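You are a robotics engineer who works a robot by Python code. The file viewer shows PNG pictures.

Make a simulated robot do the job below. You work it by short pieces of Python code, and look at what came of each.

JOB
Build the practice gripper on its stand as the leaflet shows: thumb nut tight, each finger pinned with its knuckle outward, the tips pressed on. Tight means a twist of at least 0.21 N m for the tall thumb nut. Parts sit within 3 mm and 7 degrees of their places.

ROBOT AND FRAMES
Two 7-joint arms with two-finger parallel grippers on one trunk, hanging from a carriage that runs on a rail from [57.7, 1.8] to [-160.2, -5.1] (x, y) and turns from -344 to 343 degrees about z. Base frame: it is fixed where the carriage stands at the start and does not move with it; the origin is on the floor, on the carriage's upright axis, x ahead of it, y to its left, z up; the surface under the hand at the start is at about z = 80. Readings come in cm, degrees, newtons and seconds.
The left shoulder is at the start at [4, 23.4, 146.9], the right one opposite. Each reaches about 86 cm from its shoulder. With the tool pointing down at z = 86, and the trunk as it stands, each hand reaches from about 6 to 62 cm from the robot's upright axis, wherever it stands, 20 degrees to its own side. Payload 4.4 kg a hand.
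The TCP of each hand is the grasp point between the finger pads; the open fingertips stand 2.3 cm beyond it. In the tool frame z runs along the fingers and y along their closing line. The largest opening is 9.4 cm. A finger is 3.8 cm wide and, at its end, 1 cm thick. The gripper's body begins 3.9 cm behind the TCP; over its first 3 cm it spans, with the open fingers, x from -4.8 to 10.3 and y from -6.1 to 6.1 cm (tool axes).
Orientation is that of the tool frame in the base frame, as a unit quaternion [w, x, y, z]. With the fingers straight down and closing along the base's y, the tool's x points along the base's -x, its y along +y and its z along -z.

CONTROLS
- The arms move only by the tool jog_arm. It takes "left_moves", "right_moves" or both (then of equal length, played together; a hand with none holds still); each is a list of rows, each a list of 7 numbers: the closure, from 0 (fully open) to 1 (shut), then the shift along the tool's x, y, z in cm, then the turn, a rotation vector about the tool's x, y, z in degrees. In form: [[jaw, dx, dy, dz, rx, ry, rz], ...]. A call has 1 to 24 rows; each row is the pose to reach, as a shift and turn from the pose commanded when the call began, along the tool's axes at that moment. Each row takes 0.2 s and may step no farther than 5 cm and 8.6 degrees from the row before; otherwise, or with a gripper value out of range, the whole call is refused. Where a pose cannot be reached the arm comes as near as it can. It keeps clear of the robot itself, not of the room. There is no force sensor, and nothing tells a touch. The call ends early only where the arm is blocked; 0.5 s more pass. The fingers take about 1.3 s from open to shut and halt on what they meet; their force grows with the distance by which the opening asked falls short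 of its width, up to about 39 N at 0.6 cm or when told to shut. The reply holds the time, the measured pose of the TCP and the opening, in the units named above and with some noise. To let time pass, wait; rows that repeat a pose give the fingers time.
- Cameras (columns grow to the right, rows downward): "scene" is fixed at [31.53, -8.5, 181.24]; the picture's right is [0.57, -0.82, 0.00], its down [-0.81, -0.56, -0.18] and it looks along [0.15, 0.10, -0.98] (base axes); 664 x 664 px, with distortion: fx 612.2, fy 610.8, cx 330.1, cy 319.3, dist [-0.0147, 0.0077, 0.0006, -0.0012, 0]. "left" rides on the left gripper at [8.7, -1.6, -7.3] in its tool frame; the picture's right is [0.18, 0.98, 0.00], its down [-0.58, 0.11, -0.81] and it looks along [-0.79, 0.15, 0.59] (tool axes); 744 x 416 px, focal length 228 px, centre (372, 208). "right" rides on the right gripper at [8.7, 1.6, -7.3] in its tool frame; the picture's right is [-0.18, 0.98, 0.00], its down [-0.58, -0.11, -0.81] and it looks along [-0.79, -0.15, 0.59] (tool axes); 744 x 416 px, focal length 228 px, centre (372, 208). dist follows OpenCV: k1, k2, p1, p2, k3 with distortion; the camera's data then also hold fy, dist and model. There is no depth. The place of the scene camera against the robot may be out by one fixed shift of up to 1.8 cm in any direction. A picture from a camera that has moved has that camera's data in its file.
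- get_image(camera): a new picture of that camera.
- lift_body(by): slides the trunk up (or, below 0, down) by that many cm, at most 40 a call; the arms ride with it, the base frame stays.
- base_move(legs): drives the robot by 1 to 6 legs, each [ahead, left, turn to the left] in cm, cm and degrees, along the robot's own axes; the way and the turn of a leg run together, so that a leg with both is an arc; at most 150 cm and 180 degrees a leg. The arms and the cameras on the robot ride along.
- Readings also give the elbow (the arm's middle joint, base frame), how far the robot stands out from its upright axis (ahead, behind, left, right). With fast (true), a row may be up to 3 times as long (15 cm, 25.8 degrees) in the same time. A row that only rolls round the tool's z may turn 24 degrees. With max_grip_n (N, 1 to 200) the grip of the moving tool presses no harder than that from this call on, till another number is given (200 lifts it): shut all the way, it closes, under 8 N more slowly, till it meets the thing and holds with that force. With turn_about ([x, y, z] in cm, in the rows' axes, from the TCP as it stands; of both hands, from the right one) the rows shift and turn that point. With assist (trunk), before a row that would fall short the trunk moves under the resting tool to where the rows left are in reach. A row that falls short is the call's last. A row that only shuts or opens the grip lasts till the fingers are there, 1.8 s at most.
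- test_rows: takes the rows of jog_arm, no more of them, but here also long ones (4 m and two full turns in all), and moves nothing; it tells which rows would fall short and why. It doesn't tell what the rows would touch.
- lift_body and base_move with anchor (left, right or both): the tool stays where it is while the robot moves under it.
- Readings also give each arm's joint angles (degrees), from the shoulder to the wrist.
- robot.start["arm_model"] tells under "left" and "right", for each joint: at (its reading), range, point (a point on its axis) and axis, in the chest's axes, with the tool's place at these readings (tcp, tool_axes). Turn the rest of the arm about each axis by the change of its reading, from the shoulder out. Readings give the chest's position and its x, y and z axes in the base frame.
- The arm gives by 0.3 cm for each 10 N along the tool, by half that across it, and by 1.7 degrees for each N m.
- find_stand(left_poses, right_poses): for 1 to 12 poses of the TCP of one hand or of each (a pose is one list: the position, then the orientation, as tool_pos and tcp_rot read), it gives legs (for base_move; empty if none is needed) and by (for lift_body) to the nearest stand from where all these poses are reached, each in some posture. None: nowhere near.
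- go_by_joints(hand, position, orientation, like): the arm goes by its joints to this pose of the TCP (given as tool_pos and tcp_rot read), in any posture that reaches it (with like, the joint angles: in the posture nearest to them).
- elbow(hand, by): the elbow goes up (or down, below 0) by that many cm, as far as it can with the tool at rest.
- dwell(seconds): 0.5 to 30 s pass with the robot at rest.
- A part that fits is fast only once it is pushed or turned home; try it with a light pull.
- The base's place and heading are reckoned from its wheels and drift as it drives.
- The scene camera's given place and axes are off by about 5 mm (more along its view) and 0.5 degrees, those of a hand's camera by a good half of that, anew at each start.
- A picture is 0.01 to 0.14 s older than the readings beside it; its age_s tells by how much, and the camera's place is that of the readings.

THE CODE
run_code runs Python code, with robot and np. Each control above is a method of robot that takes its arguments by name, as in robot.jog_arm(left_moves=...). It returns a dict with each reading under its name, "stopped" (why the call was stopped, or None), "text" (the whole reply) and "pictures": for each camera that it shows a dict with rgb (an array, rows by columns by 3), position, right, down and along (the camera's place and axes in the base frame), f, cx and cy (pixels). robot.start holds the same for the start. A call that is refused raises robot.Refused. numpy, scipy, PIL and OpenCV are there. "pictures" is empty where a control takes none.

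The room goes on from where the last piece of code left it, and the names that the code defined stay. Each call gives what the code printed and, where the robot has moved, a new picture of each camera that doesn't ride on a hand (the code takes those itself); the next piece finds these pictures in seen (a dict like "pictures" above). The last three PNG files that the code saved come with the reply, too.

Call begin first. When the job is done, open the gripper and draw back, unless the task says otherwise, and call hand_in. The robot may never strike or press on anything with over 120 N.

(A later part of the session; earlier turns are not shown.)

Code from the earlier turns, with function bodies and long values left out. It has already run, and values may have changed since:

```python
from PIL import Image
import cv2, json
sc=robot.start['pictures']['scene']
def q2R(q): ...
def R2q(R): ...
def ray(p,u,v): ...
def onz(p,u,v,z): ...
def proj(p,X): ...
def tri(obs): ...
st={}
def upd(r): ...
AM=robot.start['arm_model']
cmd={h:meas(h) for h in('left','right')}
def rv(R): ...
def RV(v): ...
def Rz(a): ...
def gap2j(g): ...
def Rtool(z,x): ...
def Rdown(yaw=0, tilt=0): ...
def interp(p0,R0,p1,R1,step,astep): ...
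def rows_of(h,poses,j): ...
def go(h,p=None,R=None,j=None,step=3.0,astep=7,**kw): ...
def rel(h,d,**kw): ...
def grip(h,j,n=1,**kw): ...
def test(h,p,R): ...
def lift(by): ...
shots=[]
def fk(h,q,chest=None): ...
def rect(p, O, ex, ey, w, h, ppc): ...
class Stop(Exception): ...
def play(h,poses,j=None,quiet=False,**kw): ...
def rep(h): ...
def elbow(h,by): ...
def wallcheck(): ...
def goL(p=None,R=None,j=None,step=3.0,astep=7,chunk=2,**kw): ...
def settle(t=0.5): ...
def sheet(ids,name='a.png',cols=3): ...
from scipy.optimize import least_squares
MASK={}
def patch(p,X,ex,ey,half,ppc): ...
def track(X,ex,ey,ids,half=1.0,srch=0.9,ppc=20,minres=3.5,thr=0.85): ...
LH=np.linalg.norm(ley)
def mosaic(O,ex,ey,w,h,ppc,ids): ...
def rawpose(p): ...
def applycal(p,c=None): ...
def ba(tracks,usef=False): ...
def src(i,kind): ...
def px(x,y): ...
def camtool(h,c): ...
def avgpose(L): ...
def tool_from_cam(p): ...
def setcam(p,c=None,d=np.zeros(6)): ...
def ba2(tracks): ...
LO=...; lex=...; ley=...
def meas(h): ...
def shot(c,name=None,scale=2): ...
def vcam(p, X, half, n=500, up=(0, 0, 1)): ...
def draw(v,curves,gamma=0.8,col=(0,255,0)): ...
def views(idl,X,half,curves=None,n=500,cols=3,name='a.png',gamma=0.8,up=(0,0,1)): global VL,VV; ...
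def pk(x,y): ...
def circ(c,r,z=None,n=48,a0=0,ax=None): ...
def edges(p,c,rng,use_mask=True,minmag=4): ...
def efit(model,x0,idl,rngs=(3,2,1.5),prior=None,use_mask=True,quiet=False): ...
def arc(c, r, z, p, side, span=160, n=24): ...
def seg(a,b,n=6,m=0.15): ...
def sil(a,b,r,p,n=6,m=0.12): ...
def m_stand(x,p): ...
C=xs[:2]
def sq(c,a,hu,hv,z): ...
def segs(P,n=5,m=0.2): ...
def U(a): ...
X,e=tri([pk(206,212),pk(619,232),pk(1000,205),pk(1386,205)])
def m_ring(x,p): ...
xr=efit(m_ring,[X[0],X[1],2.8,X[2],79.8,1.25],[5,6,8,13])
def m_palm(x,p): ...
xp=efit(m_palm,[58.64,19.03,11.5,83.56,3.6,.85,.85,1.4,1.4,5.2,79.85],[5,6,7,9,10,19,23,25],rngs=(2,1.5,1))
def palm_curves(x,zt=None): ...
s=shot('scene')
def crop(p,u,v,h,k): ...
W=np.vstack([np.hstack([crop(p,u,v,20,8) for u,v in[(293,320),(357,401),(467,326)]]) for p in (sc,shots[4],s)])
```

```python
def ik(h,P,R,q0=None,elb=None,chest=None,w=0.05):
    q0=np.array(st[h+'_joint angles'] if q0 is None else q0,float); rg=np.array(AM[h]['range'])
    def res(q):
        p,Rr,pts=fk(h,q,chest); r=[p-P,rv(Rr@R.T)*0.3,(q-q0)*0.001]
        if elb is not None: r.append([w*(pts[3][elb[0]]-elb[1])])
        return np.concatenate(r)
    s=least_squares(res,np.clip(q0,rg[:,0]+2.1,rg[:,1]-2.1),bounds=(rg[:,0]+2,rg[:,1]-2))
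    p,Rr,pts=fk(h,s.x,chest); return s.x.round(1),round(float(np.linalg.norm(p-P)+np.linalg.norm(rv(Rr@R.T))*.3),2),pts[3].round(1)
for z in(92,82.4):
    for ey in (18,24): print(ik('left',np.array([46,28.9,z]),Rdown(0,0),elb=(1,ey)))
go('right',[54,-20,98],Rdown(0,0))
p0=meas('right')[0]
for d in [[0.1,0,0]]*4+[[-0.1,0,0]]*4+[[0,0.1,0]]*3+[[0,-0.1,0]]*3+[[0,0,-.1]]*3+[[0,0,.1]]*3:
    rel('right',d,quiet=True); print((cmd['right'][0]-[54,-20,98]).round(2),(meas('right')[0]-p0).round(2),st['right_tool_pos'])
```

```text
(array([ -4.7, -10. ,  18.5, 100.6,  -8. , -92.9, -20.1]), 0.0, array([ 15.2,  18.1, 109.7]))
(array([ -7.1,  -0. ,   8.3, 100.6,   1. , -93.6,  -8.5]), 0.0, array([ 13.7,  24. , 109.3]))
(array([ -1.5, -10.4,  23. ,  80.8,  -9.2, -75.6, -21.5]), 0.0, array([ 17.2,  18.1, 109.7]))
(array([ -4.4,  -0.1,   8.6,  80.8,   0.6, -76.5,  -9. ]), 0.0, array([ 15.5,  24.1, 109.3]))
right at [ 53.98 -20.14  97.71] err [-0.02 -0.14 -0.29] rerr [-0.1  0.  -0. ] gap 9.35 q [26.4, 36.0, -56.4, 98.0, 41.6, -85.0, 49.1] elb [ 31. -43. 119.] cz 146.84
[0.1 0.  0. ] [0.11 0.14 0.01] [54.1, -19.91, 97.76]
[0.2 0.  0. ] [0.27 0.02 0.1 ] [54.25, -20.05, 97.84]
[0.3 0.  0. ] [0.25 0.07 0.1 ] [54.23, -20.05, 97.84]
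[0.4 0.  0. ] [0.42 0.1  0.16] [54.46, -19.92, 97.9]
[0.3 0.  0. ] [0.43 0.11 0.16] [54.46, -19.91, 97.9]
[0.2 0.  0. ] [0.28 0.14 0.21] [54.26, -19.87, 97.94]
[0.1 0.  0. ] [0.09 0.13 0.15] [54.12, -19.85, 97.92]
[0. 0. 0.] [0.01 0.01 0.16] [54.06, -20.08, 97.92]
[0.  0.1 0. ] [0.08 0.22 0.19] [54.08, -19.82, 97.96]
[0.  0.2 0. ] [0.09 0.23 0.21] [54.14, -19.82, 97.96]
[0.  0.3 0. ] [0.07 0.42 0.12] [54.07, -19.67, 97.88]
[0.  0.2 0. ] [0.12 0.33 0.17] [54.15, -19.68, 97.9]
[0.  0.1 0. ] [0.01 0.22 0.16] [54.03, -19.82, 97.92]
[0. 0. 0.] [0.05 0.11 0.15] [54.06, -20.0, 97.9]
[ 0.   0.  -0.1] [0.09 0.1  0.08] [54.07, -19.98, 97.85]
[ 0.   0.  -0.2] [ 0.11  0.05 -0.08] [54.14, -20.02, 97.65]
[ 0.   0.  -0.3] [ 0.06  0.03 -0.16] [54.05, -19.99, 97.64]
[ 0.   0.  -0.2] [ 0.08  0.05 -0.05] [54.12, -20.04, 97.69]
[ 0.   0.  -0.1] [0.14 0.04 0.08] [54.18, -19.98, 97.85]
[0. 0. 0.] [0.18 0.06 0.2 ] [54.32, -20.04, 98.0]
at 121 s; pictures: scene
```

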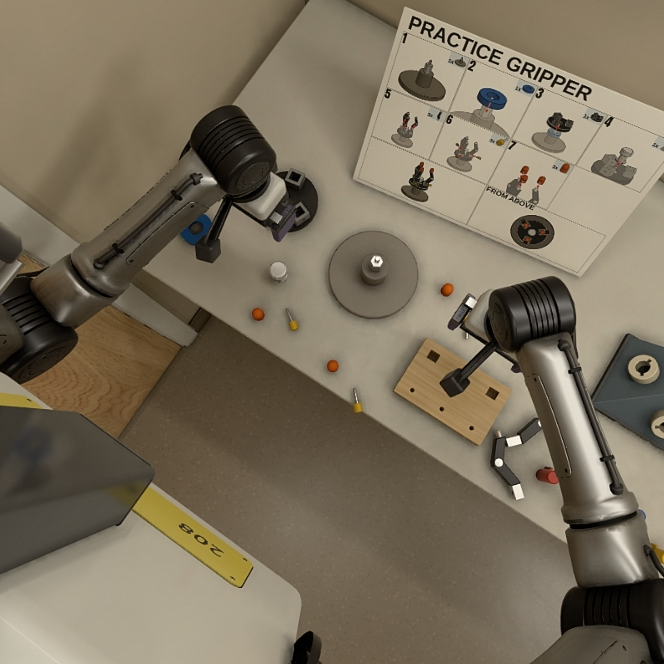

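```python
LN=np.cross(lex,ley)
def scenept(p,u,v):
    o,d=ray(p,u,v); t1=(80.8-o[2])/d[2] if d[2]<0 else 1e9; t2=((LO-o)@LN)/(d@LN); X2=o+d*t2
    a=(X2-LO)@lex; b=(X2-LO)@ley
    return X2 if (0<a<42 and 0<b<LH and t2>0) else (o+d*t1 if t1<45 else None)
def vmotion(p0,p1):
    g0=cv2.cvtColor(p0['rgb'],cv2.COLOR_RGB2GRAY);g1=cv2.cvtColor(p1['rgb'],cv2.COLOR_RGB2GRAY)
    mk=cv2.erode(MASK[p0['cam']],np.ones((21,21),np.uint8))
    c=cv2.goodFeaturesToTrack(g0,80,0.03,8,mask=mk); c1,ok,_=cv2.calcOpticalFlowPyrLK(g0,g1,c,None,winSize=(13,13))
    X=[];uv=[]
    for a,b,k in zip(c[:,0],c1[:,0],ok[:,0]):
        x=scenept(p0,*a)
        if k and x is not None: X.append(x);uv.append(b)
    q=dict(cam=p0['cam'],T=p0['T'])
    s=least_squares(lambda d:(proj(setcam(q,None,d),X)-uv).ravel(),np.zeros(6),loss='cauchy',f_scale=0.1)
    return s.x
import io,contextlib
def qshot(c):
    with contextlib.redirect_stdout(io.StringIO()): return shot(c)
settle(); p0=qshot('right'); c0=cmd['right'][0].copy()
for d in [[0.05,0,0]]*4+[[-0.05,0,0]]*4+[[0,0.05,0]]*4+[[0,-0.05,0]]*4+[[0,0,-.1]]*3+[[0,0,.1]]*3+[[0,0,0]]*2:
    rel('right',d,quiet=True); settle(); p1=qshot('right'); print((cmd['right'][0]-c0).round(2),vmotion(p0,p1).round(2),(p1['T'][0]-p0['T'][0]).round(2))
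```

```text
[0.05 0.   0.  ] [ 0.08  0.06 -0.11 -0.02 -0.04 -0.01] [ 0.09  0.01 -0.1 ]
[0.1 0.  0. ] [ 0.08  0.05 -0.12 -0.02 -0.04 -0.  ] [ 0.09  0.   -0.1 ]
[0.15 0.   0.  ] [ 0.08  0.05 -0.11 -0.02 -0.03  0.  ] [ 0.09 -0.   -0.1 ]
[0.2 0.  0. ] [ 0.23  0.03 -0.01  0.   -0.    0.01] [ 0.2   0.04 -0.  ]
[0.15 0.   0.  ] [ 0.17  0.13  0.02 -0.02  0.05  0.  ] [0.15 0.14 0.  ]
[0.1 0.  0. ] [ 0.07  0.05 -0.12 -0.03 -0.03 -0.01] [ 0.04  0.12 -0.12]
[0.05 0.   0.  ] [-0.01 -0.02 -0.13 -0.   -0.    0.01] [-0.1  -0.05 -0.11]
[0. 0. 0.] [-0.06  0.07 -0.1   0.    0.07  0.02] [-0.06  0.04 -0.1 ]
[0.   0.05 0.  ] [-0.06  0.07 -0.11  0.01  0.05  0.02] [-0.06  0.04 -0.09]
[0.  0.1 0. ] [ 0.03  0.11 -0.1   0.02  0.07  0.04] [ 0.05  0.14 -0.17]
[0.   0.15 0.  ] [-0.02  0.21 -0.08  0.05  0.16  0.05] [-0.04  0.21 -0.15]
[0.  0.2 0. ] [-0.02  0.2  -0.07  0.04  0.17  0.05] [-0.01  0.21 -0.13]
[0.   0.15 0.  ] [-0.02  0.2  -0.07  0.04  0.16  0.05] [-0.01  0.2  -0.13]
[0.  0.1 0. ] [-0.1   0.12  0.03  0.06  0.2   0.06] [-0.14  0.12 -0.05]
[0.   0.05 0.  ] [-0.09  0.13  0.04  0.07  0.21  0.07] [-0.13  0.13 -0.05]
[0. 0. 0.] [-0.13 -0.01  0.01  0.03  0.11  0.05] [-0.18 -0.   -0.02]
[ 0.   0.  -0.1] [-0.05  0.05 -0.16 -0.01  0.01  0.02] [-0.07  0.04 -0.16]
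[ 0.   0.  -0.2] [ 0.01 -0.03 -0.26 -0.01  0.01  0.  ] [-0.06 -0.05 -0.29]
[ 0.   0.  -0.3] [ 0.   -0.02 -0.37 -0.    0.02 -0.  ] [-0.   0.  -0.4]
[ 0.   0.  -0.2] [-0.01 -0.03 -0.23  0.    0.02  0.02] [-0.01 -0.04 -0.28]
[ 0.   0.  -0.1] [-0.01 -0.04 -0.16 -0.01 -0.06  0.  ] [-0.04 -0.04 -0.15]
[0. 0. 0.] [-0.   -0.05 -0.04 -0.01 -0.    0.02] [ 0.01 -0.1  -0.07]
[0. 0. 0.] [-0.   -0.05 -0.05 -0.   -0.    0.03] [ 0.   -0.09 -0.07]
[0. 0. 0.] [-0.   -0.05 -0.05 -0.   -0.    0.03] [ 0.   -0.09 -0.07]
at 144 s; pictures: scene
```

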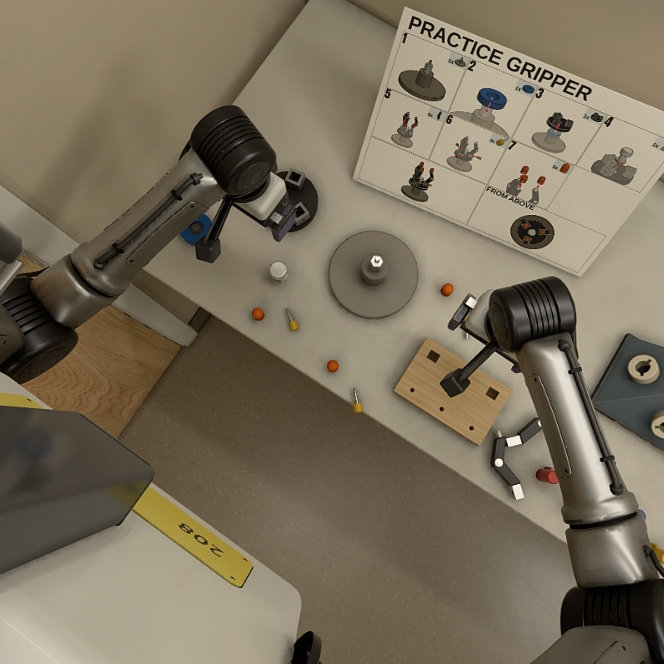

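```python
def best(h):
    p=qshot(h); shots.pop(); return p['T']
def servo(h,P,R=None,tol=0.06,atol=0.25,n=5,gain=0.8,first=True,**kw):
    P=np.array(P,float); R=cmd[h][1] if R is None else R
    if first: go(h,P,R,quiet=True,**kw)
    for k in range(n+1):
        settle(); p,Rm=best(h); e=P-p; w=rv(R@Rm.T)
        if (np.linalg.norm(e)<tol and np.linalg.norm(w)<atol) or k==n: break
        if np.linalg.norm(e)>1.0: print('large error',e); raise Stop()
        go(h,cmd[h][0]+gain*e,RV(w*gain*(np.linalg.norm(w)>atol*.6))@cmd[h][1],quiet=True)
    print(h,'servo',k,'at',p.round(2),'res',e.round(2),w.round(1),'gap',st[h+'_finger_gap'],'q',st[h+'_joint angles'],'elb',np.round(st[h+'_elbow']))
    if h=='left': wallcheck()
def byj(h,P,R,like):
    r=upd(robot.go_by_joints(hand=h,position=[float(a) for a in P],orientation=R2q(R),like=[float(a) for a in like]))
    if r['stopped']: print('STOPPED',r['stopped']); cmd[h]=meas(h); rep(h); raise Stop()
    cmd[h]=(np.array(P,float),R); rep(h)
q,e,el=ik('left',np.array([46,28.9,95]),Rdown(0,0),elb=(1,18)); print(q,e,el)
byj('left',[46,28.9,95],Rdown(0,0),q); print(st['stands out'])
wallcheck()
goL([46,28.9,88]); print(st['stands out'])
settle(); p=shot('left','left')
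```

```text
[ -4.8 -10.   17.8 105.8  -8.1 -98.1 -20.1] 0.0 [ 15.2  18.1 109.7]
left at [46.05 28.86 94.97] err [ 0.05 -0.04 -0.03] rerr [-0.1 -0.2  0.1] gap 9.39 q [-5.1, -9.2, 16.8, 105.8, -7.3, -98.0, -18.9] elb [ 15.  19. 110.] cz 146.78
[48.0, 9.4, 34.5, 51.6]
left at [46.06 29.01 87.95] err [ 0.06  0.11 -0.05] rerr [-0.  -0.1  0.1] gap 9.39 q [-4.7, -8.0, 17.3, 93.0, -6.2, -86.1, -17.8] elb [ 15.  20. 110.] cz 146.78
[48.0, 9.4, 34.7, 51.7]
shot 59 left
at 148 s; pictures: scene, left.png
```

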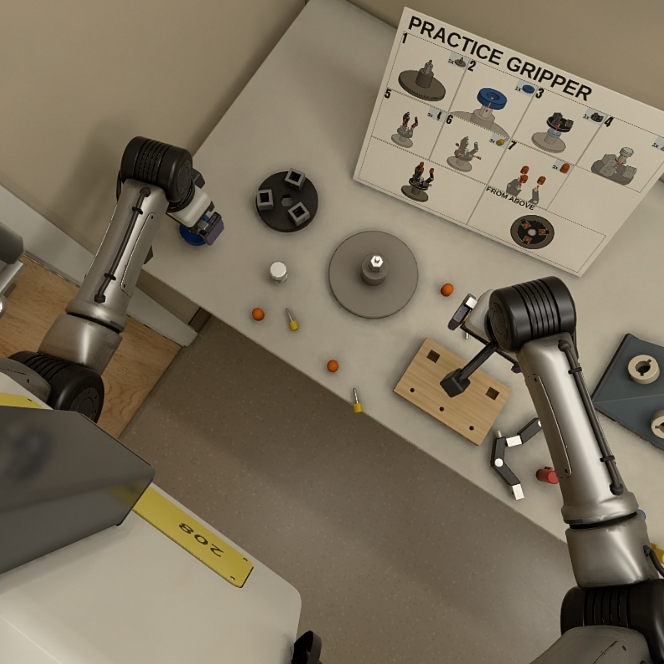

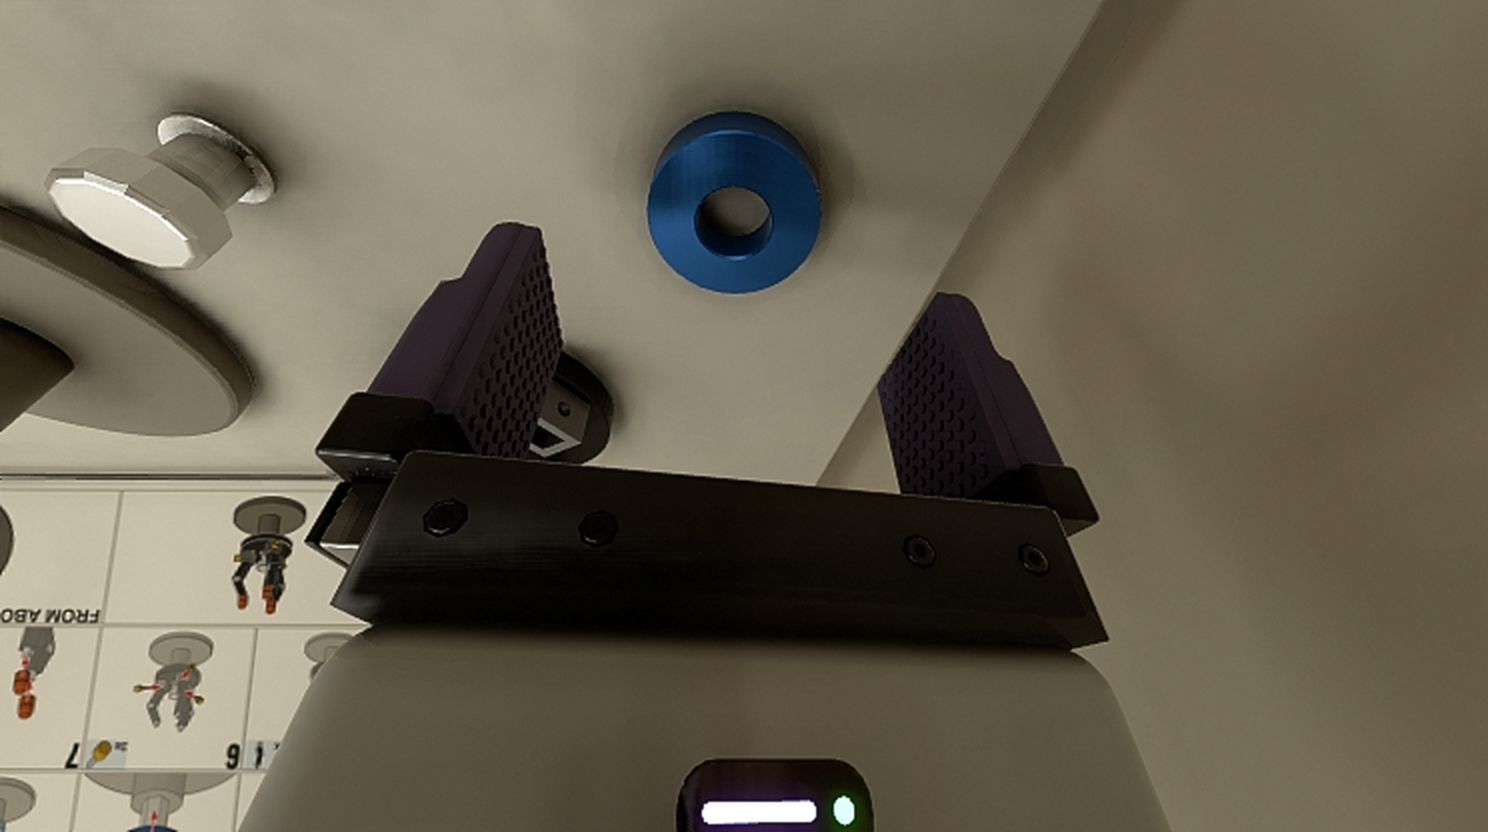

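```python
xr=efit(m_ring,xr,[5,6,8,13,59])
ZT=79.8
goL([xr[0],xr[1],84.5],j=gap2j(7.5))
servo('left',[xr[0],xr[1],82.4],Rdown(0,0),tol=0.1,step=1)
grip('left',1.0,max_grip_n=25); settle(); rep('left')
p=shot('left','left'); gr=p['id']
goL(cmd['left'][0]+[0,0,4],step=1.5); settle(); p=shot('left','a')
```

```text
fit [45.951 28.858  2.781 81.098 79.831  1.194] n 264 med 0.3
left at [45.78 29.   84.48] err [-0.17  0.15 -0.02] rerr [-0.  -0.   0.1] gap 7.48 q [-4.1, -7.3, 17.6, 86.0, -5.8, -80.0, -17.3] elb [ 16.  20. 110.] cz 146.78
left servo 1 at [45.98 28.86 82.34] res [-0.03 -0.01  0.06] [-0.   0.1 -0.1] gap 7.48 q [-2.9, -6.7, 17.6, 80.8, -5.7, -76.0, -16.8] elb [ 16.  20. 110.]
left at [45.95 28.89 82.44] err [-0.09  0.02 -0.07] rerr [-0.  -0.   0.1] gap 5.38 q [-3.0, -6.8, 17.6, 81.0, -5.7, -76.2, -16.8] elb [ 16.  20. 110.] cz 146.78
left at [45.94 28.89 82.44] err [-0.1   0.02 -0.07] rerr [-0.  -0.   0.1] gap 5.38 q [-3.0, -6.8, 17.6, 81.0, -5.7, -76.2, -16.8] elb [ 16.  20. 110.] cz 146.78
shot 60 left
left at [45.93 28.87 86.55] err [-0.11 -0.    0.05] rerr [-0.  -0.1  0.1] gap 5.38 q [-4.4, -8.4, 18.0, 90.2, -6.6, -83.4, -18.2] elb [ 15.  19. 110.] cz 146.83
shot 61 left
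at 155 s; pictures: scene, left.png, a.png
```

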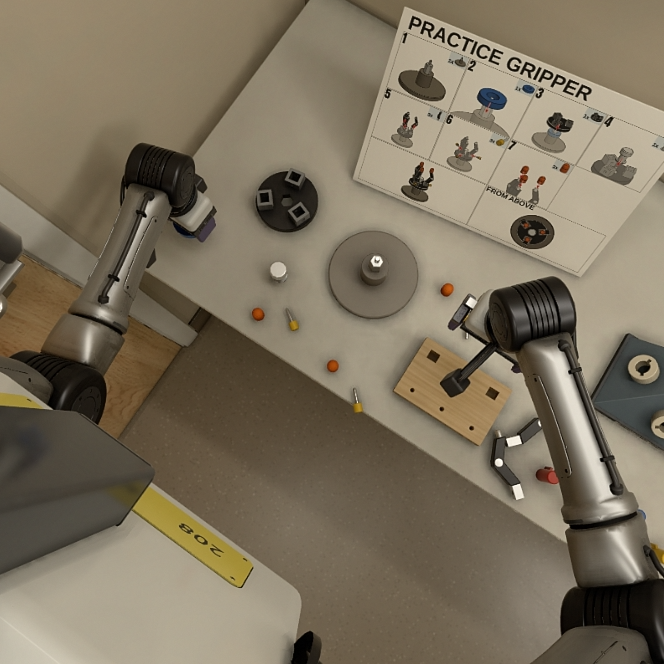

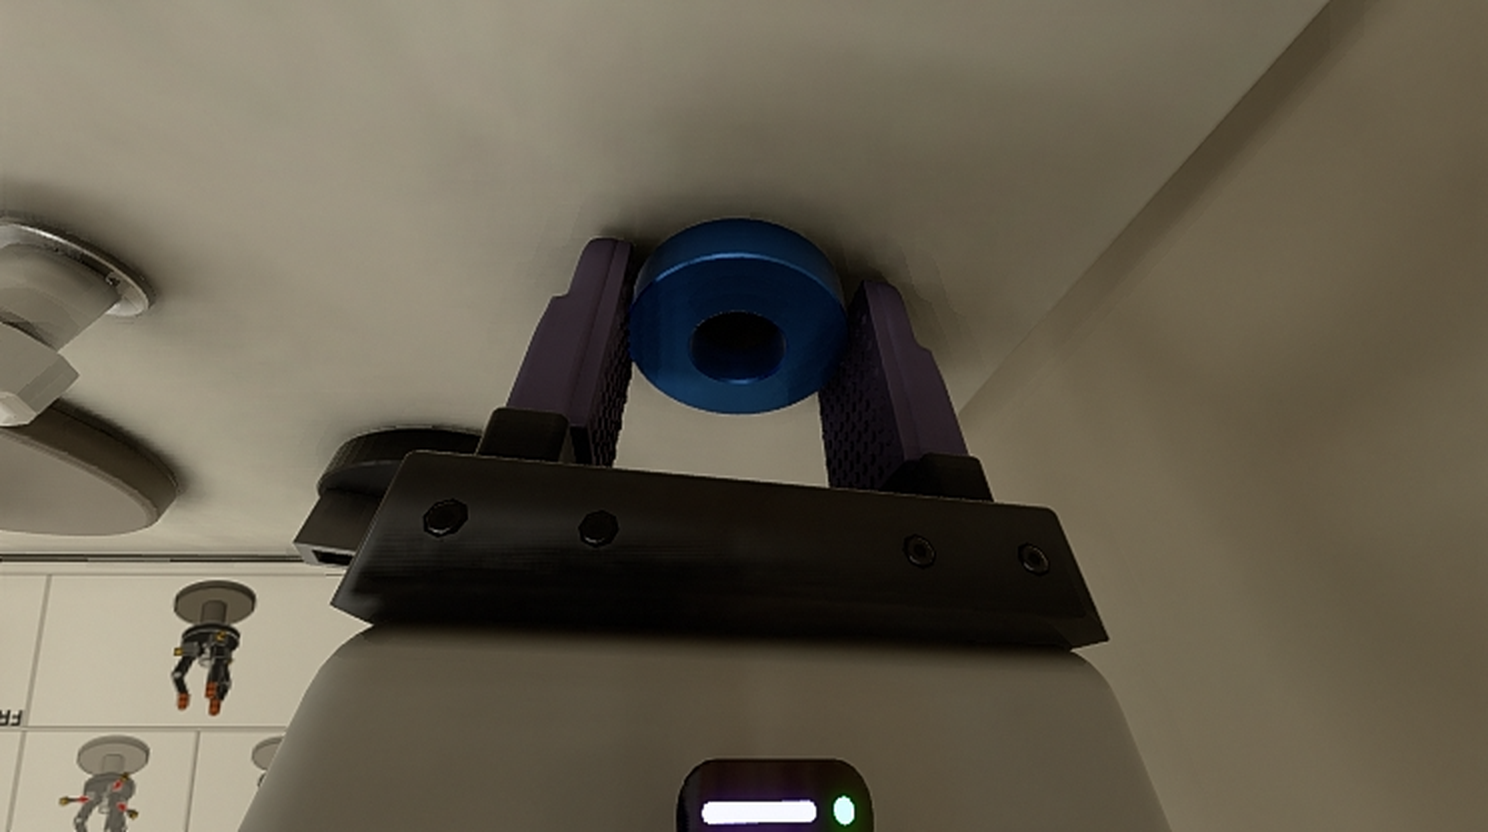

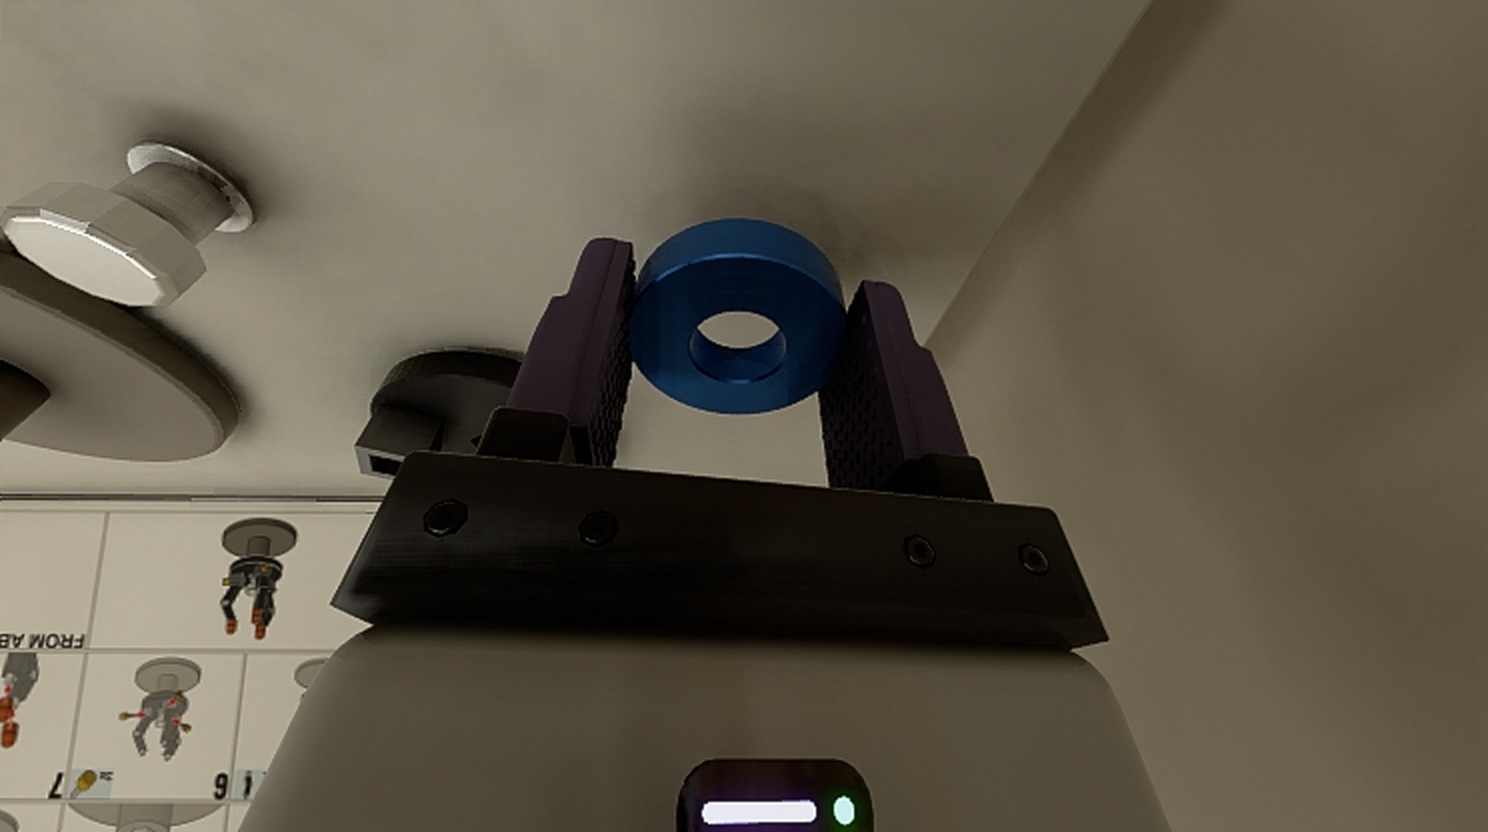

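```python
def m_ring2(x,p): return [arc(x[:2],2.78,x[2]+1.26,p,-1,130),arc(x[:2],2.78,x[2],p,1,130),arc(x[:2],1.25,x[2]+1.26,p,1,120,12)]
P,R=shots[61]['T']; x=efit(m_ring2,[P[0],P[1],P[2]-2.6],[61],rngs=(4,2,1.5),use_mask=False)
ring_t=R.T@(x-P); print('ring bottom centre in tool',ring_t.round(2))
P,R=shots[60]['T']; print((R.T@(np.array([xr[0],xr[1],ZT])-P)).round(2))
go('right',[55,-17,93],Rdown(75,25))
goL([48,26,97]); goL([C[0],C[1]+4,97]); 
tgt=np.array([C[0],C[1],90.6])-Rdown(0,0)@ring_t
goL([tgt[0],tgt[1],96]); servo('left',tgt,Rdown(0,0))
a=shot('left','left'); b=shot('right','right')
```

```text
fit [45.889 28.863 83.862] n 60 med 0.11
ring bottom centre in tool [0.02 0.04 2.61]
[-0.01 -0.03  2.61]
right at [ 55.19 -16.98  92.9 ] err [ 0.19  0.02 -0.1 ] rerr [-0.2 -0.   0. ] gap 9.35 q [31.3, 39.8, -70.5, 88.7, 60.2, -47.2, -33.0] elb [ 33. -45. 121.] cz 146.89
left at [48.07 26.19 97.11] err [0.07 0.19 0.11] rerr [-0.  -0.   0.1] gap 5.38 q [-2.5, -11.4, 14.1, 106.8, -10.6, -101.4, -17.1] elb [ 17.  17. 110.] cz 146.89
left at [56.53  3.72 96.92] err [ 0.13 -0.07 -0.08] rerr [0.1 0.  0.1] gap 5.38 q [13.1, -9.3, -22.1, 82.1, -3.6, -97.8, 22.9] elb [ 26.  17. 112.] cz 146.94
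left at [56.4  -0.29 95.9 ] err [-0.03 -0.04 -0.1 ] rerr [-0.  -0.   0.1] gap 5.38 q [15.9, -9.7, -28.7, 76.4, -0.6, -94.9, 29.9] elb [ 28.  16. 112.] cz 146.91
left servo 1 at [56.45 -0.24 93.16] res [-0.02 -0.01  0.05] [ 0.   0.  -0.1] gap 5.38 q [16.2, -9.8, -28.5, 71.2, -0.6, -90.0, 29.8] elb [ 28.  16. 112.]
shot 62 left
shot 63 right
at 164 s; pictures: scene, left.png, right.png
```

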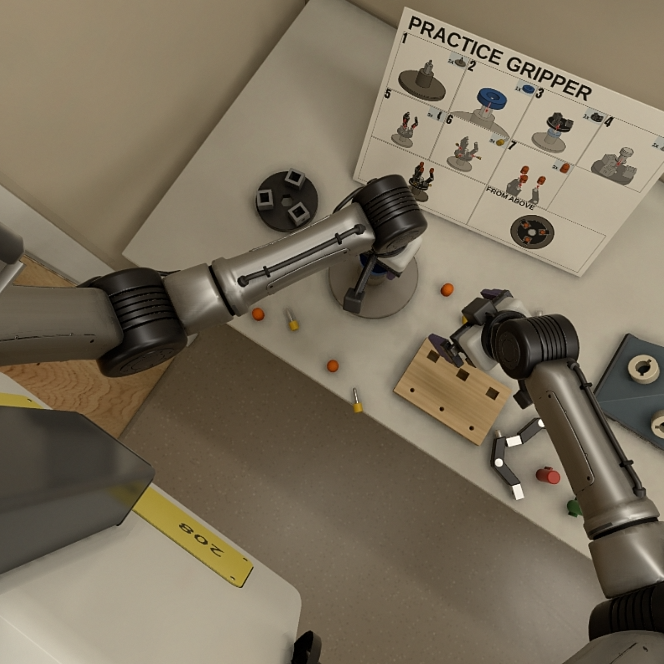

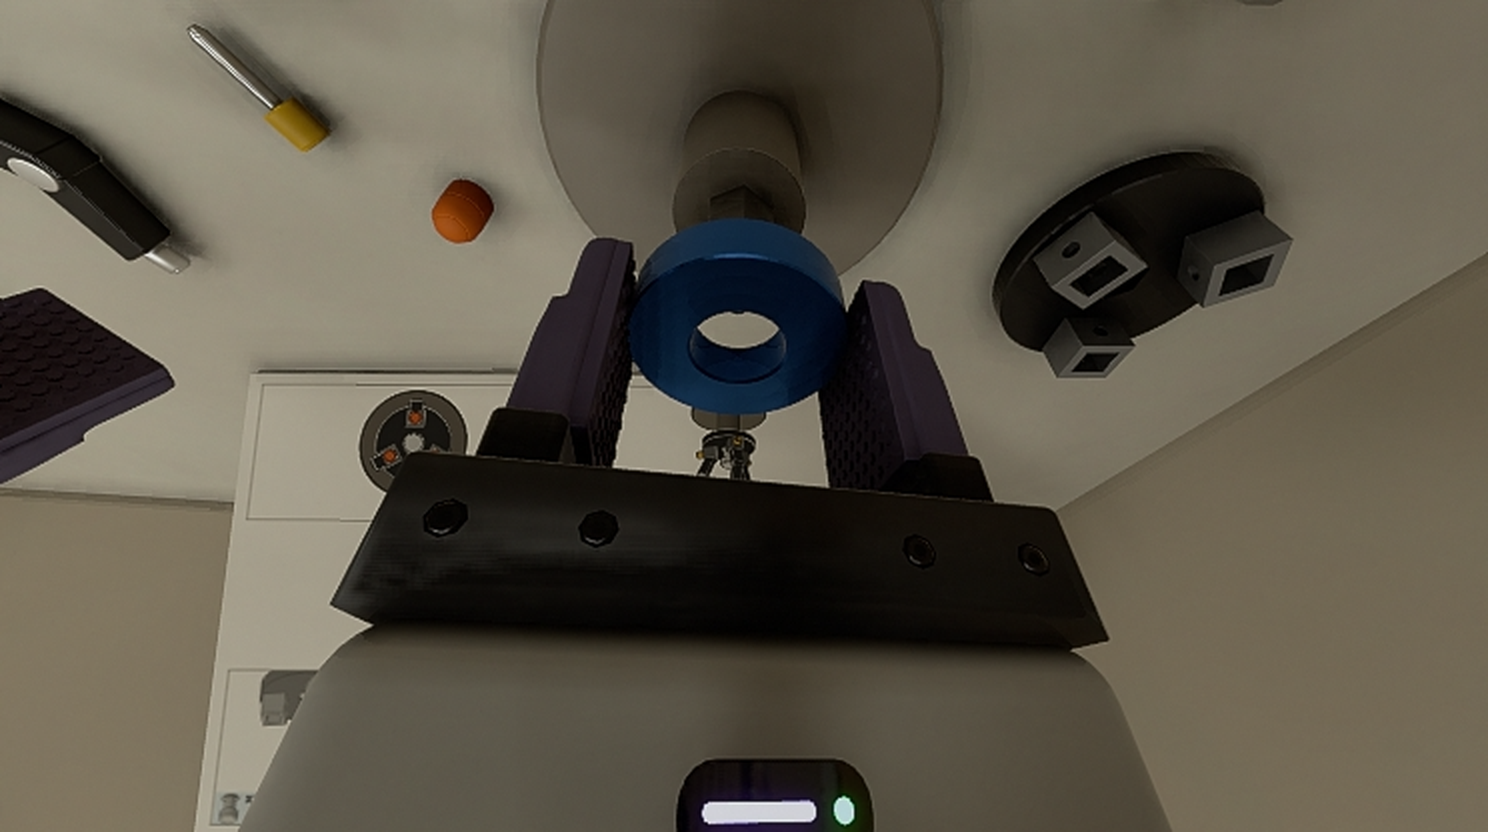

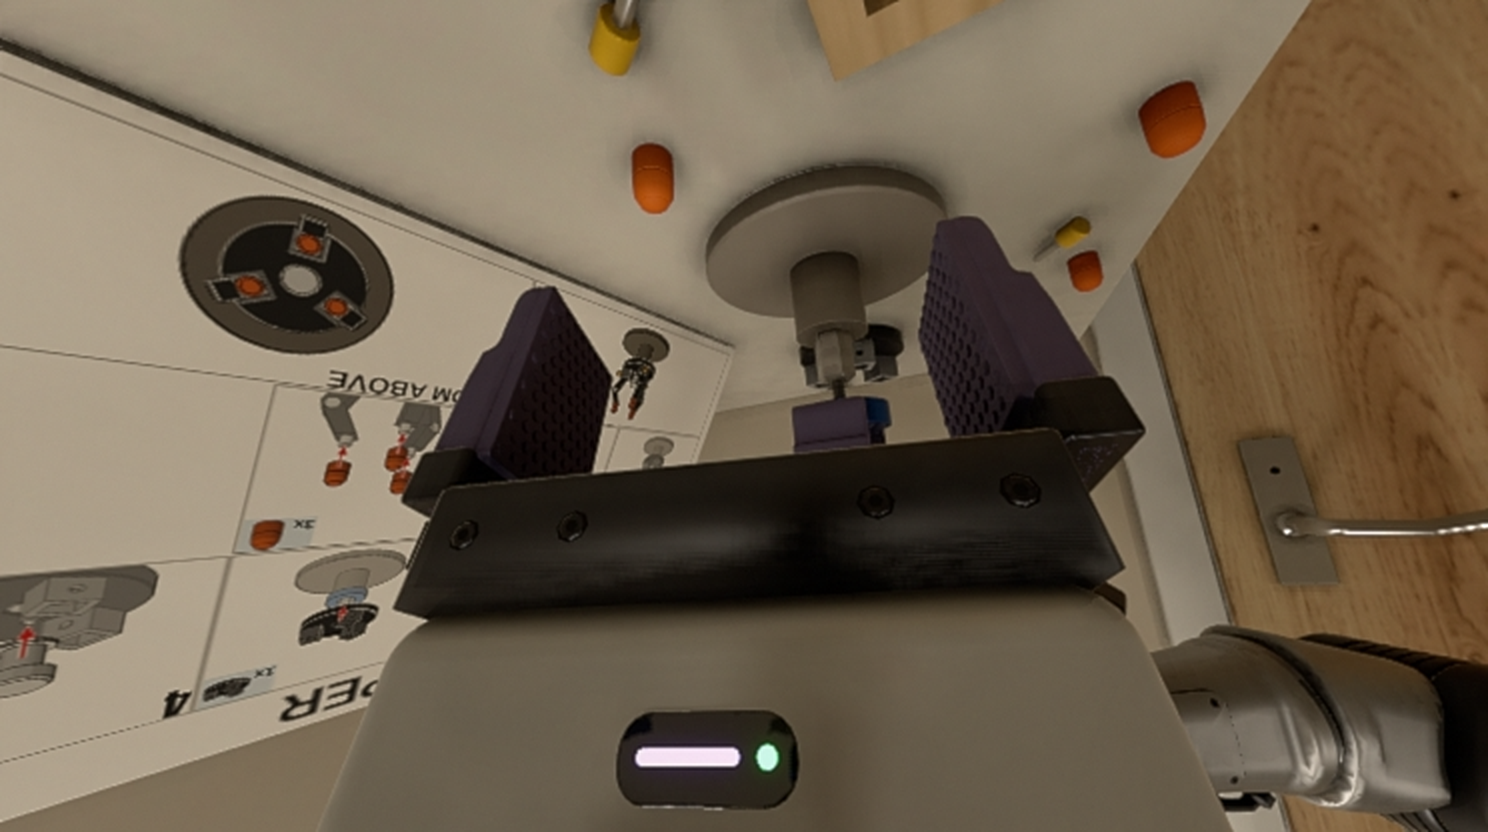

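```python
def push(h,d,dist,step=0.3,lim=0.35,hold=None,verbose=True):
    # go along d; stop if the tool lags its order by more than lim. hold: a point of the line to stay on while free
    d=np.array(d,float);d/=np.linalg.norm(d); p0,R0=best(h); c0=cmd[h][0].copy(); n=int(np.ceil(dist/step-1e-6)); log=[]
    for k in range(1,n+1):
        s=dist*k/n; tgt=cmd[h][0]+d*(dist/n)
        if hold is not None and log:
            e=hold-p; e-=d*(e@d); tgt=tgt+0.5*np.clip(e,-.15,.15)
        go(h,tgt,quiet=True); p,R=best(h); lag=s-(p-p0)@d; lat=(p-p0)-d*((p-p0)@d); log.append((s,lag))
        if verbose: print(f'  {s:.2f} lag {lag:.2f} at',p.round(2),'rot',rv(R@R0.T).round(1))
        if lag>lim: print('contact'); return False
    return True
tgt=np.array([C[0],C[1],89.0])-Rdown(0,0)@ring_t
servo('left',tgt,Rdown(0,0),step=0.8)
push('left',[0,0,-1],3.3,step=0.33,lim=0.3)
a=shot('left','left'); b=shot('right')
views([a,b],[C[0],C[1],87],5,n=600)
```

```text
left servo 2 at [56.45 -0.26 91.62] res [-0.02  0.01 -0.01] [-0.   0.  -0.1] gap 5.38 q [16.9, -9.2, -29.7, 67.9, 0.6, -87.1, 30.8] elb [ 29.  16. 113.]
  0.33 lag -0.03 at [56.44 -0.25 91.26] rot [-0.1 -0.  -0. ]
  0.66 lag 0.03 at [56.44 -0.25 90.98] rot [-0.  -0.1 -0. ]
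  0.99 lag 0.09 at [56.41 -0.18 90.71] rot [-0.1 -0.1  0. ]
  1.32 lag 0.04 at [56.37 -0.21 90.34] rot [-0.1 -0.  -0. ]
  1.65 lag 0.01 at [56.41 -0.19 89.97] rot [-0.  0. -0.]
  1.98 lag 0.14 at [56.43 -0.19 89.78] rot [-0.1 -0.1  0. ]
  2.31 lag -0.04 at [56.41 -0.18 89.27] rot [-0.   0.1 -0. ]
  2.64 lag -0.01 at [56.36 -0.22 88.96] rot [-0.  0. -0.]
  2.97 lag -0.04 at [56.38 -0.2  88.61] rot [-0.1  0.  -0. ]
  3.30 lag 0.00 at [56.65 -0.18 88.32] rot [-0.1  0.  -0. ]
shot 64 left
shot 65 right
at 173 s; pictures: scene, left.png, a.png
```

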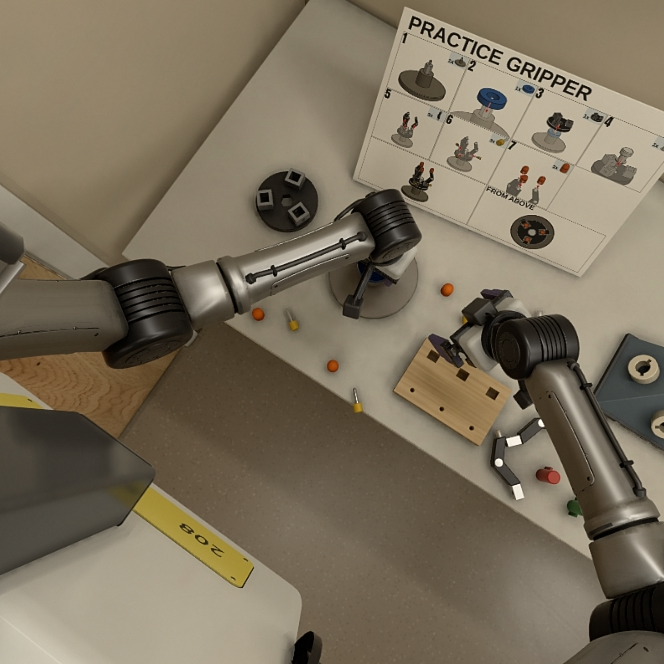

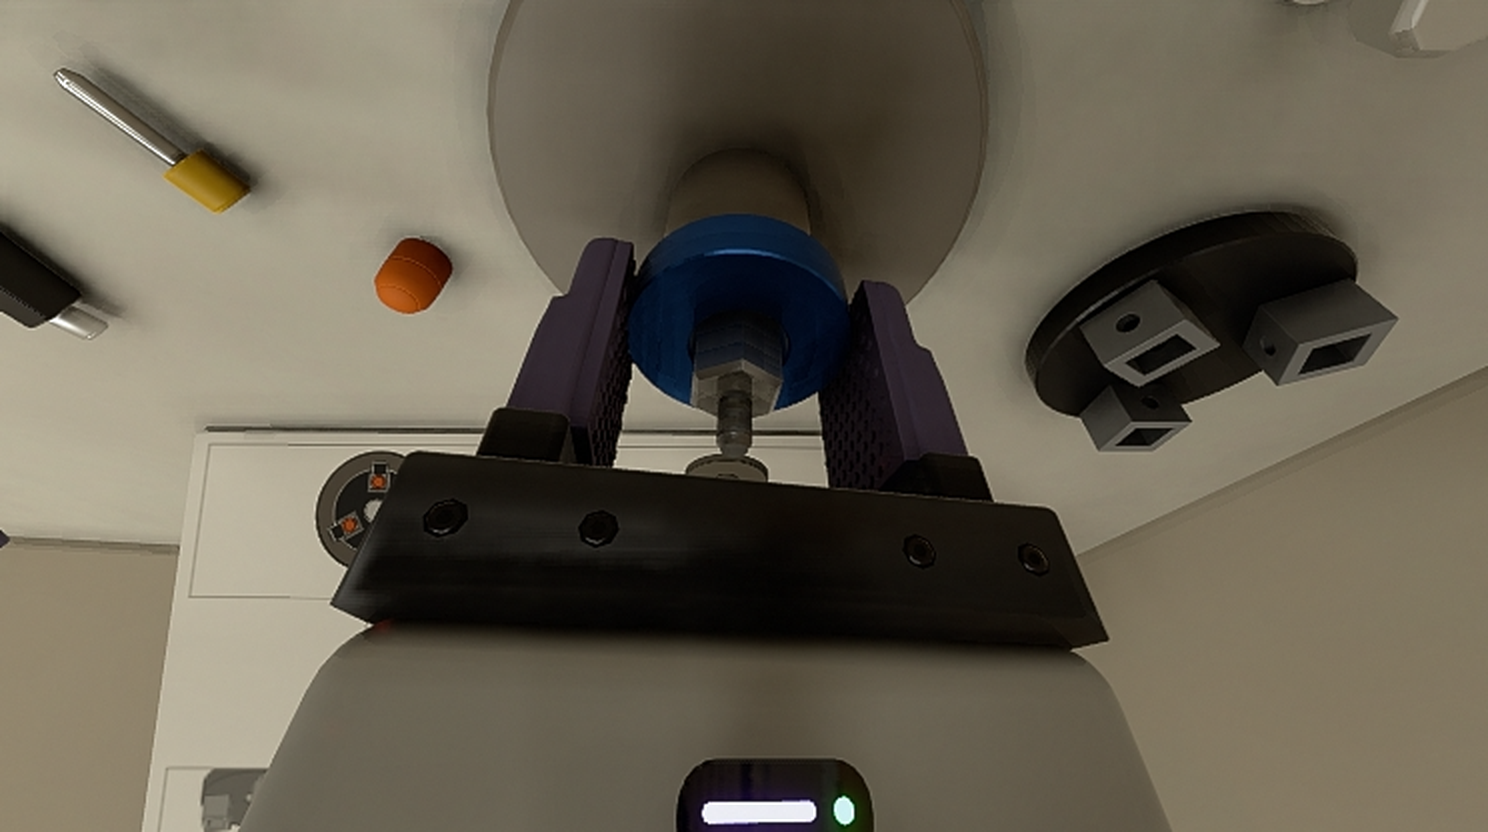

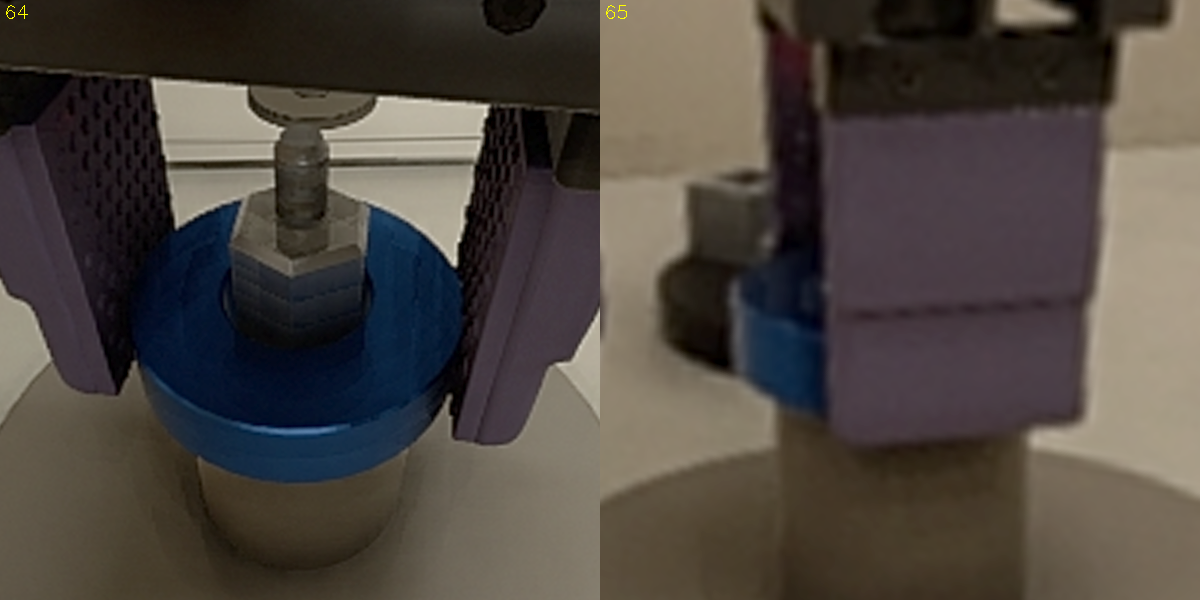

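```python
push('left',[0,0,-1],0.2,step=0.2,lim=0.3)
grip('left',gap2j(7.5)); settle()
goL([C[0],C[1],96],step=1.5)
goL([C[0]-3,C[1]+6,96],Rdown(-25,0))
settle(); a=shot('left'); b=shot('right')
xs2=efit(lambda x,p:[arc(x[:2],7.495,81.276,p,1,200,40)]+sil([*x[:2],88.9],[*x[:2],89.9],.387,p,4),C,[a['id'],b['id']])
xr2=efit(lambda x,p:[arc(x[:2],2.78,x[2]+1.26,p,1,130),arc(x[:2],2.78,x[2],p,1,130)],[*C,85.67],[a['id'],b['id']])
views([a,b],[C[0],C[1],87],5,[circ(xr2,2.78),circ(xr2,2.78,xr2[2]+1.26)],n=600)
```

```text
0.20 lag -0.03 at [56.61 -0.17 88.09] rot [0.1 0.  0. ]
left at [ 5.657e+01 -4.000e-02  8.808e+01] err [ 0.05  0.12 -0.03] rerr [0.  0.1 0.1] gap 7.51 q [18.1, -9.8, -29.4, 59.6, 0.7, -80.1, 30.6] elb [ 29.  16. 113.] cz 146.93
left at [56.32 -0.16 96.07] err [-0.08  0.05  0.07] rerr [-0.   0.   0.1] gap 7.51 q [16.5, -8.4, -30.6, 76.8, 1.4, -95.2, 31.5] elb [ 28.  17. 112.] cz 146.93
left at [53.25  5.8  96.01] err [-0.15  0.01  0.01] rerr [-0.1 -0.3  0.1] gap 7.51 q [12.7, 3.2, -35.0, 89.0, 9.8, -97.3, 10.0] elb [ 26.  24. 111.] cz 146.93
shot 66 left
shot 67 right
fit [56.451 -0.221] n 86 med 0.21
fit [56.412 -0.167 85.887] n 90 med 0.25
at 180 s; pictures: scene, a.png
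```

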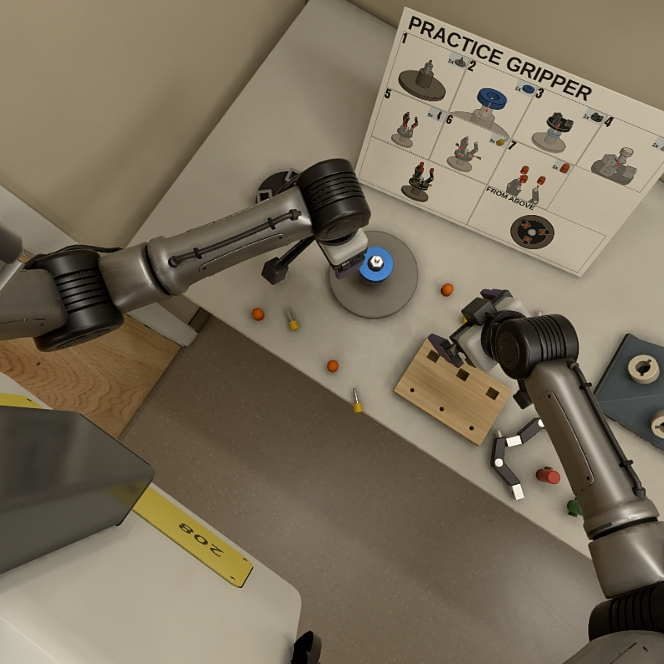

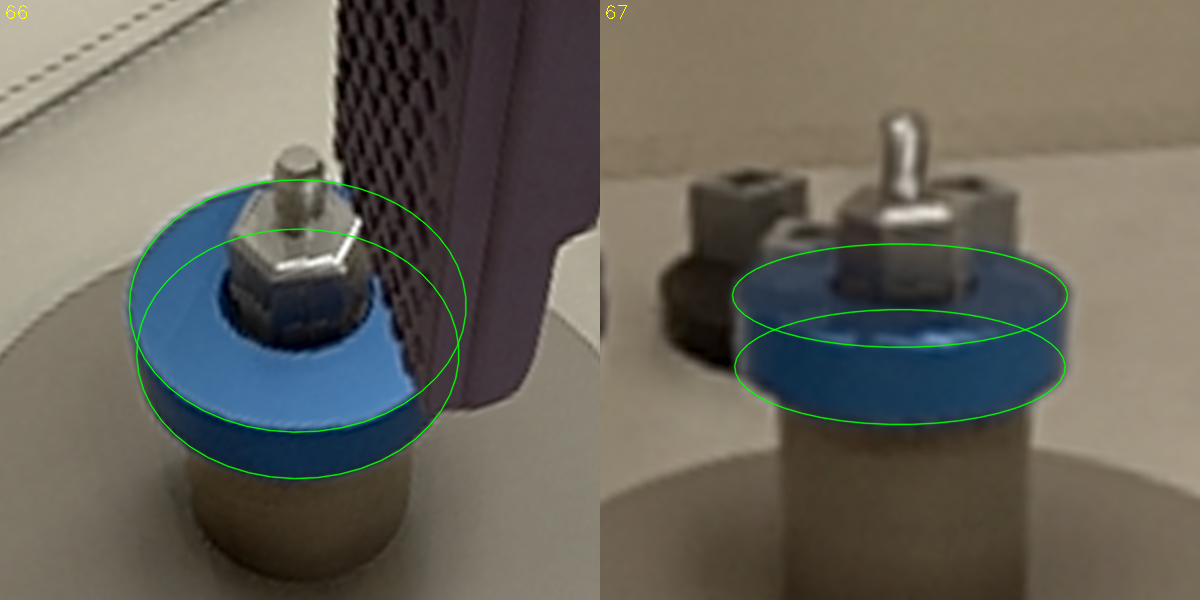

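```python
np.set_printoptions(suppress=True,linewidth=170)
def ony(p,u,v,y):
    o,d=ray(p,u,v); return o+d*(y-o[1])/d[1]
print('plate',ony(shots[63],645,261,42).round(1),'handle',ony(shots[63],743,260,36).round(1))
def Rpin(a,tilt=0): 
    z=-U(a)*np.cos(np.radians(tilt))+np.array([0,0,-np.sin(np.radians(tilt))]); return Rtool(z,[0,0,1])
rng=np.random.default_rng(0)
def iks(h,P,R,chest,elb=None,n=8):
    out=[]; rg=np.array(AM[h]['range'])
    for k in range(n):
        q0=np.array([30,20,-40,80,0,0,0.])+rng.uniform(-1,1,7)*[20,15,30,20,150,100,160]
        q,e,el=ik(h,np.array(P,float),R,q0,elb,chest)
        if e<0.05: out.append((round(float(np.minimum(q-rg[:,0],rg[:,1]-q).min()),1),q,el))
    out.sort(key=lambda t:-t[0]); return out
for chest in([11.4,.36,130],[20,.6,135],[25,.8,140]):
    for h,a,elb in(('left',62.5,(1,28)),('right',302.5,(1,-42)),('right',182.5,(1,-40)),('left',182.5,(1,24))):
        P=np.r_[C,89.65]+U(a)*9.5; s=iks(h,P,Rpin(a),chest,elb,6)
        print(chest,h,a,*[f'\n    {m} {q} {el}' for m,q,el in s[:2]])
```

```text
plate [ 19.6  42.  101.9] handle [ 10.3  36.  101.9]
[11.4, 0.36, 130] left 62.5 
    10.6 [  33.     8.7  -26.    47.5  107.7 -104.4   75.6] [ 37.9  28.3 100.3] 
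    10.3 [  32.8    8.5  -25.3   47.6  -72.9  104.7 -104.2] [ 37.8  28.1 100.2]
[11.4, 0.36, 130] right 302.5
[11.4, 0.36, 130] right 182.5 
    31.1 [ 19.4  20.7 -88.4 103.8 109.5  83.9  96. ] [ 27.7 -33.3  95.9] 
    30.8 [ 19.6  20.7 -88.6 103.8 109.6  84.2  96.1] [ 27.8 -33.3  96. ]
[11.4, 0.36, 130] left 182.5 
    27.2 [-10.5   4.2 -51.2  99.9 -95.5 -53.3 -90. ] [10.4 24.1 92.8] 
    27.1 [-10.6   4.1 -51.   99.9  84.4  53.2  90. ] [10.3 24.1 92.8]
[20, 0.6, 135] left 62.5 
    9.8 [  17.5    7.8  -18.    61.3  -81.   105.2 -104.3] [ 37.9  28.2 100.4] 
    9.5 [  17.4    7.5  -17.5   61.3  -81.5  105.5 -104.2] [ 37.9  28.1 100.4]
[20, 0.6, 135] right 302.5 
    9.4 [ 43.7  25.6 -86.   56.6 154.6 -84.4  54.4] [ 48.6 -36.  109.8] 
    8.4 [ 44.3  25.6 -87.3  56.6 155.6 -84.1  53.9] [ 48.8 -36.1 109.9]
[20, 0.6, 135] right 182.5 
    30.1 [  7.3  20.  -88.6  98.4  97.   84.9 101.3] [ 28.9 -32.6  99. ] 
    29.8 [  7.5  20.  -88.9  98.4  97.1  85.2 101.3] [ 29.  -32.6  99.1]
[20, 0.6, 135] left 182.5 
    26.9 [-20.6   3.9 -51.6  94.1  68.2  56.3 104. ] [12.5 24.1 99.2] 
    26.8 [-20.7   3.8 -51.4  94.1  68.   56.1 104.1] [12.4 24.  99.2]
[25, 0.8, 140] left 62.5 
    11.0 [  12.     7.7  -18.8   59.5  -83.7  104.  -111.7] [ 39.5  28.3 104.2] 
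    10.6 [  12.     7.3  -18.1   59.4   95.7 -104.4   68.3] [ 39.5  28.1 104.2]
[25, 0.8, 140] right 302.5 
    32.7 [  39.3   25.2  -90.2   55.2  -24.5   82.3 -132.6] [ 51.5 -35.6 112.7] 
    10.5 [ 38.3  25.1 -87.8  55.2 153.5 -82.8  48.3] [ 51.1 -35.6 112.4]
[25, 0.8, 140] right 182.5 
    28.9 [  1.   17.7 -88.6  88.4  90.2  86.1 109.4] [ 29.9 -31.  103.4] 
    28.8 [  1.   17.7 -88.7  88.4  90.2  86.2 109.4] [ 29.9 -31.  103.4]
[25, 0.8, 140] left 182.5 
    27.0 [-21.6   4.  -55.   83.5  62.4  64.2 114.2] [ 16.7  24.3 104.5] 
    26.6 [ -22.2    3.6  -54.1   83.4 -118.6  -63.5  -65.4] [ 16.4  24.  104.6]
at 180 s; pictures: none, as the robot has not moved
```

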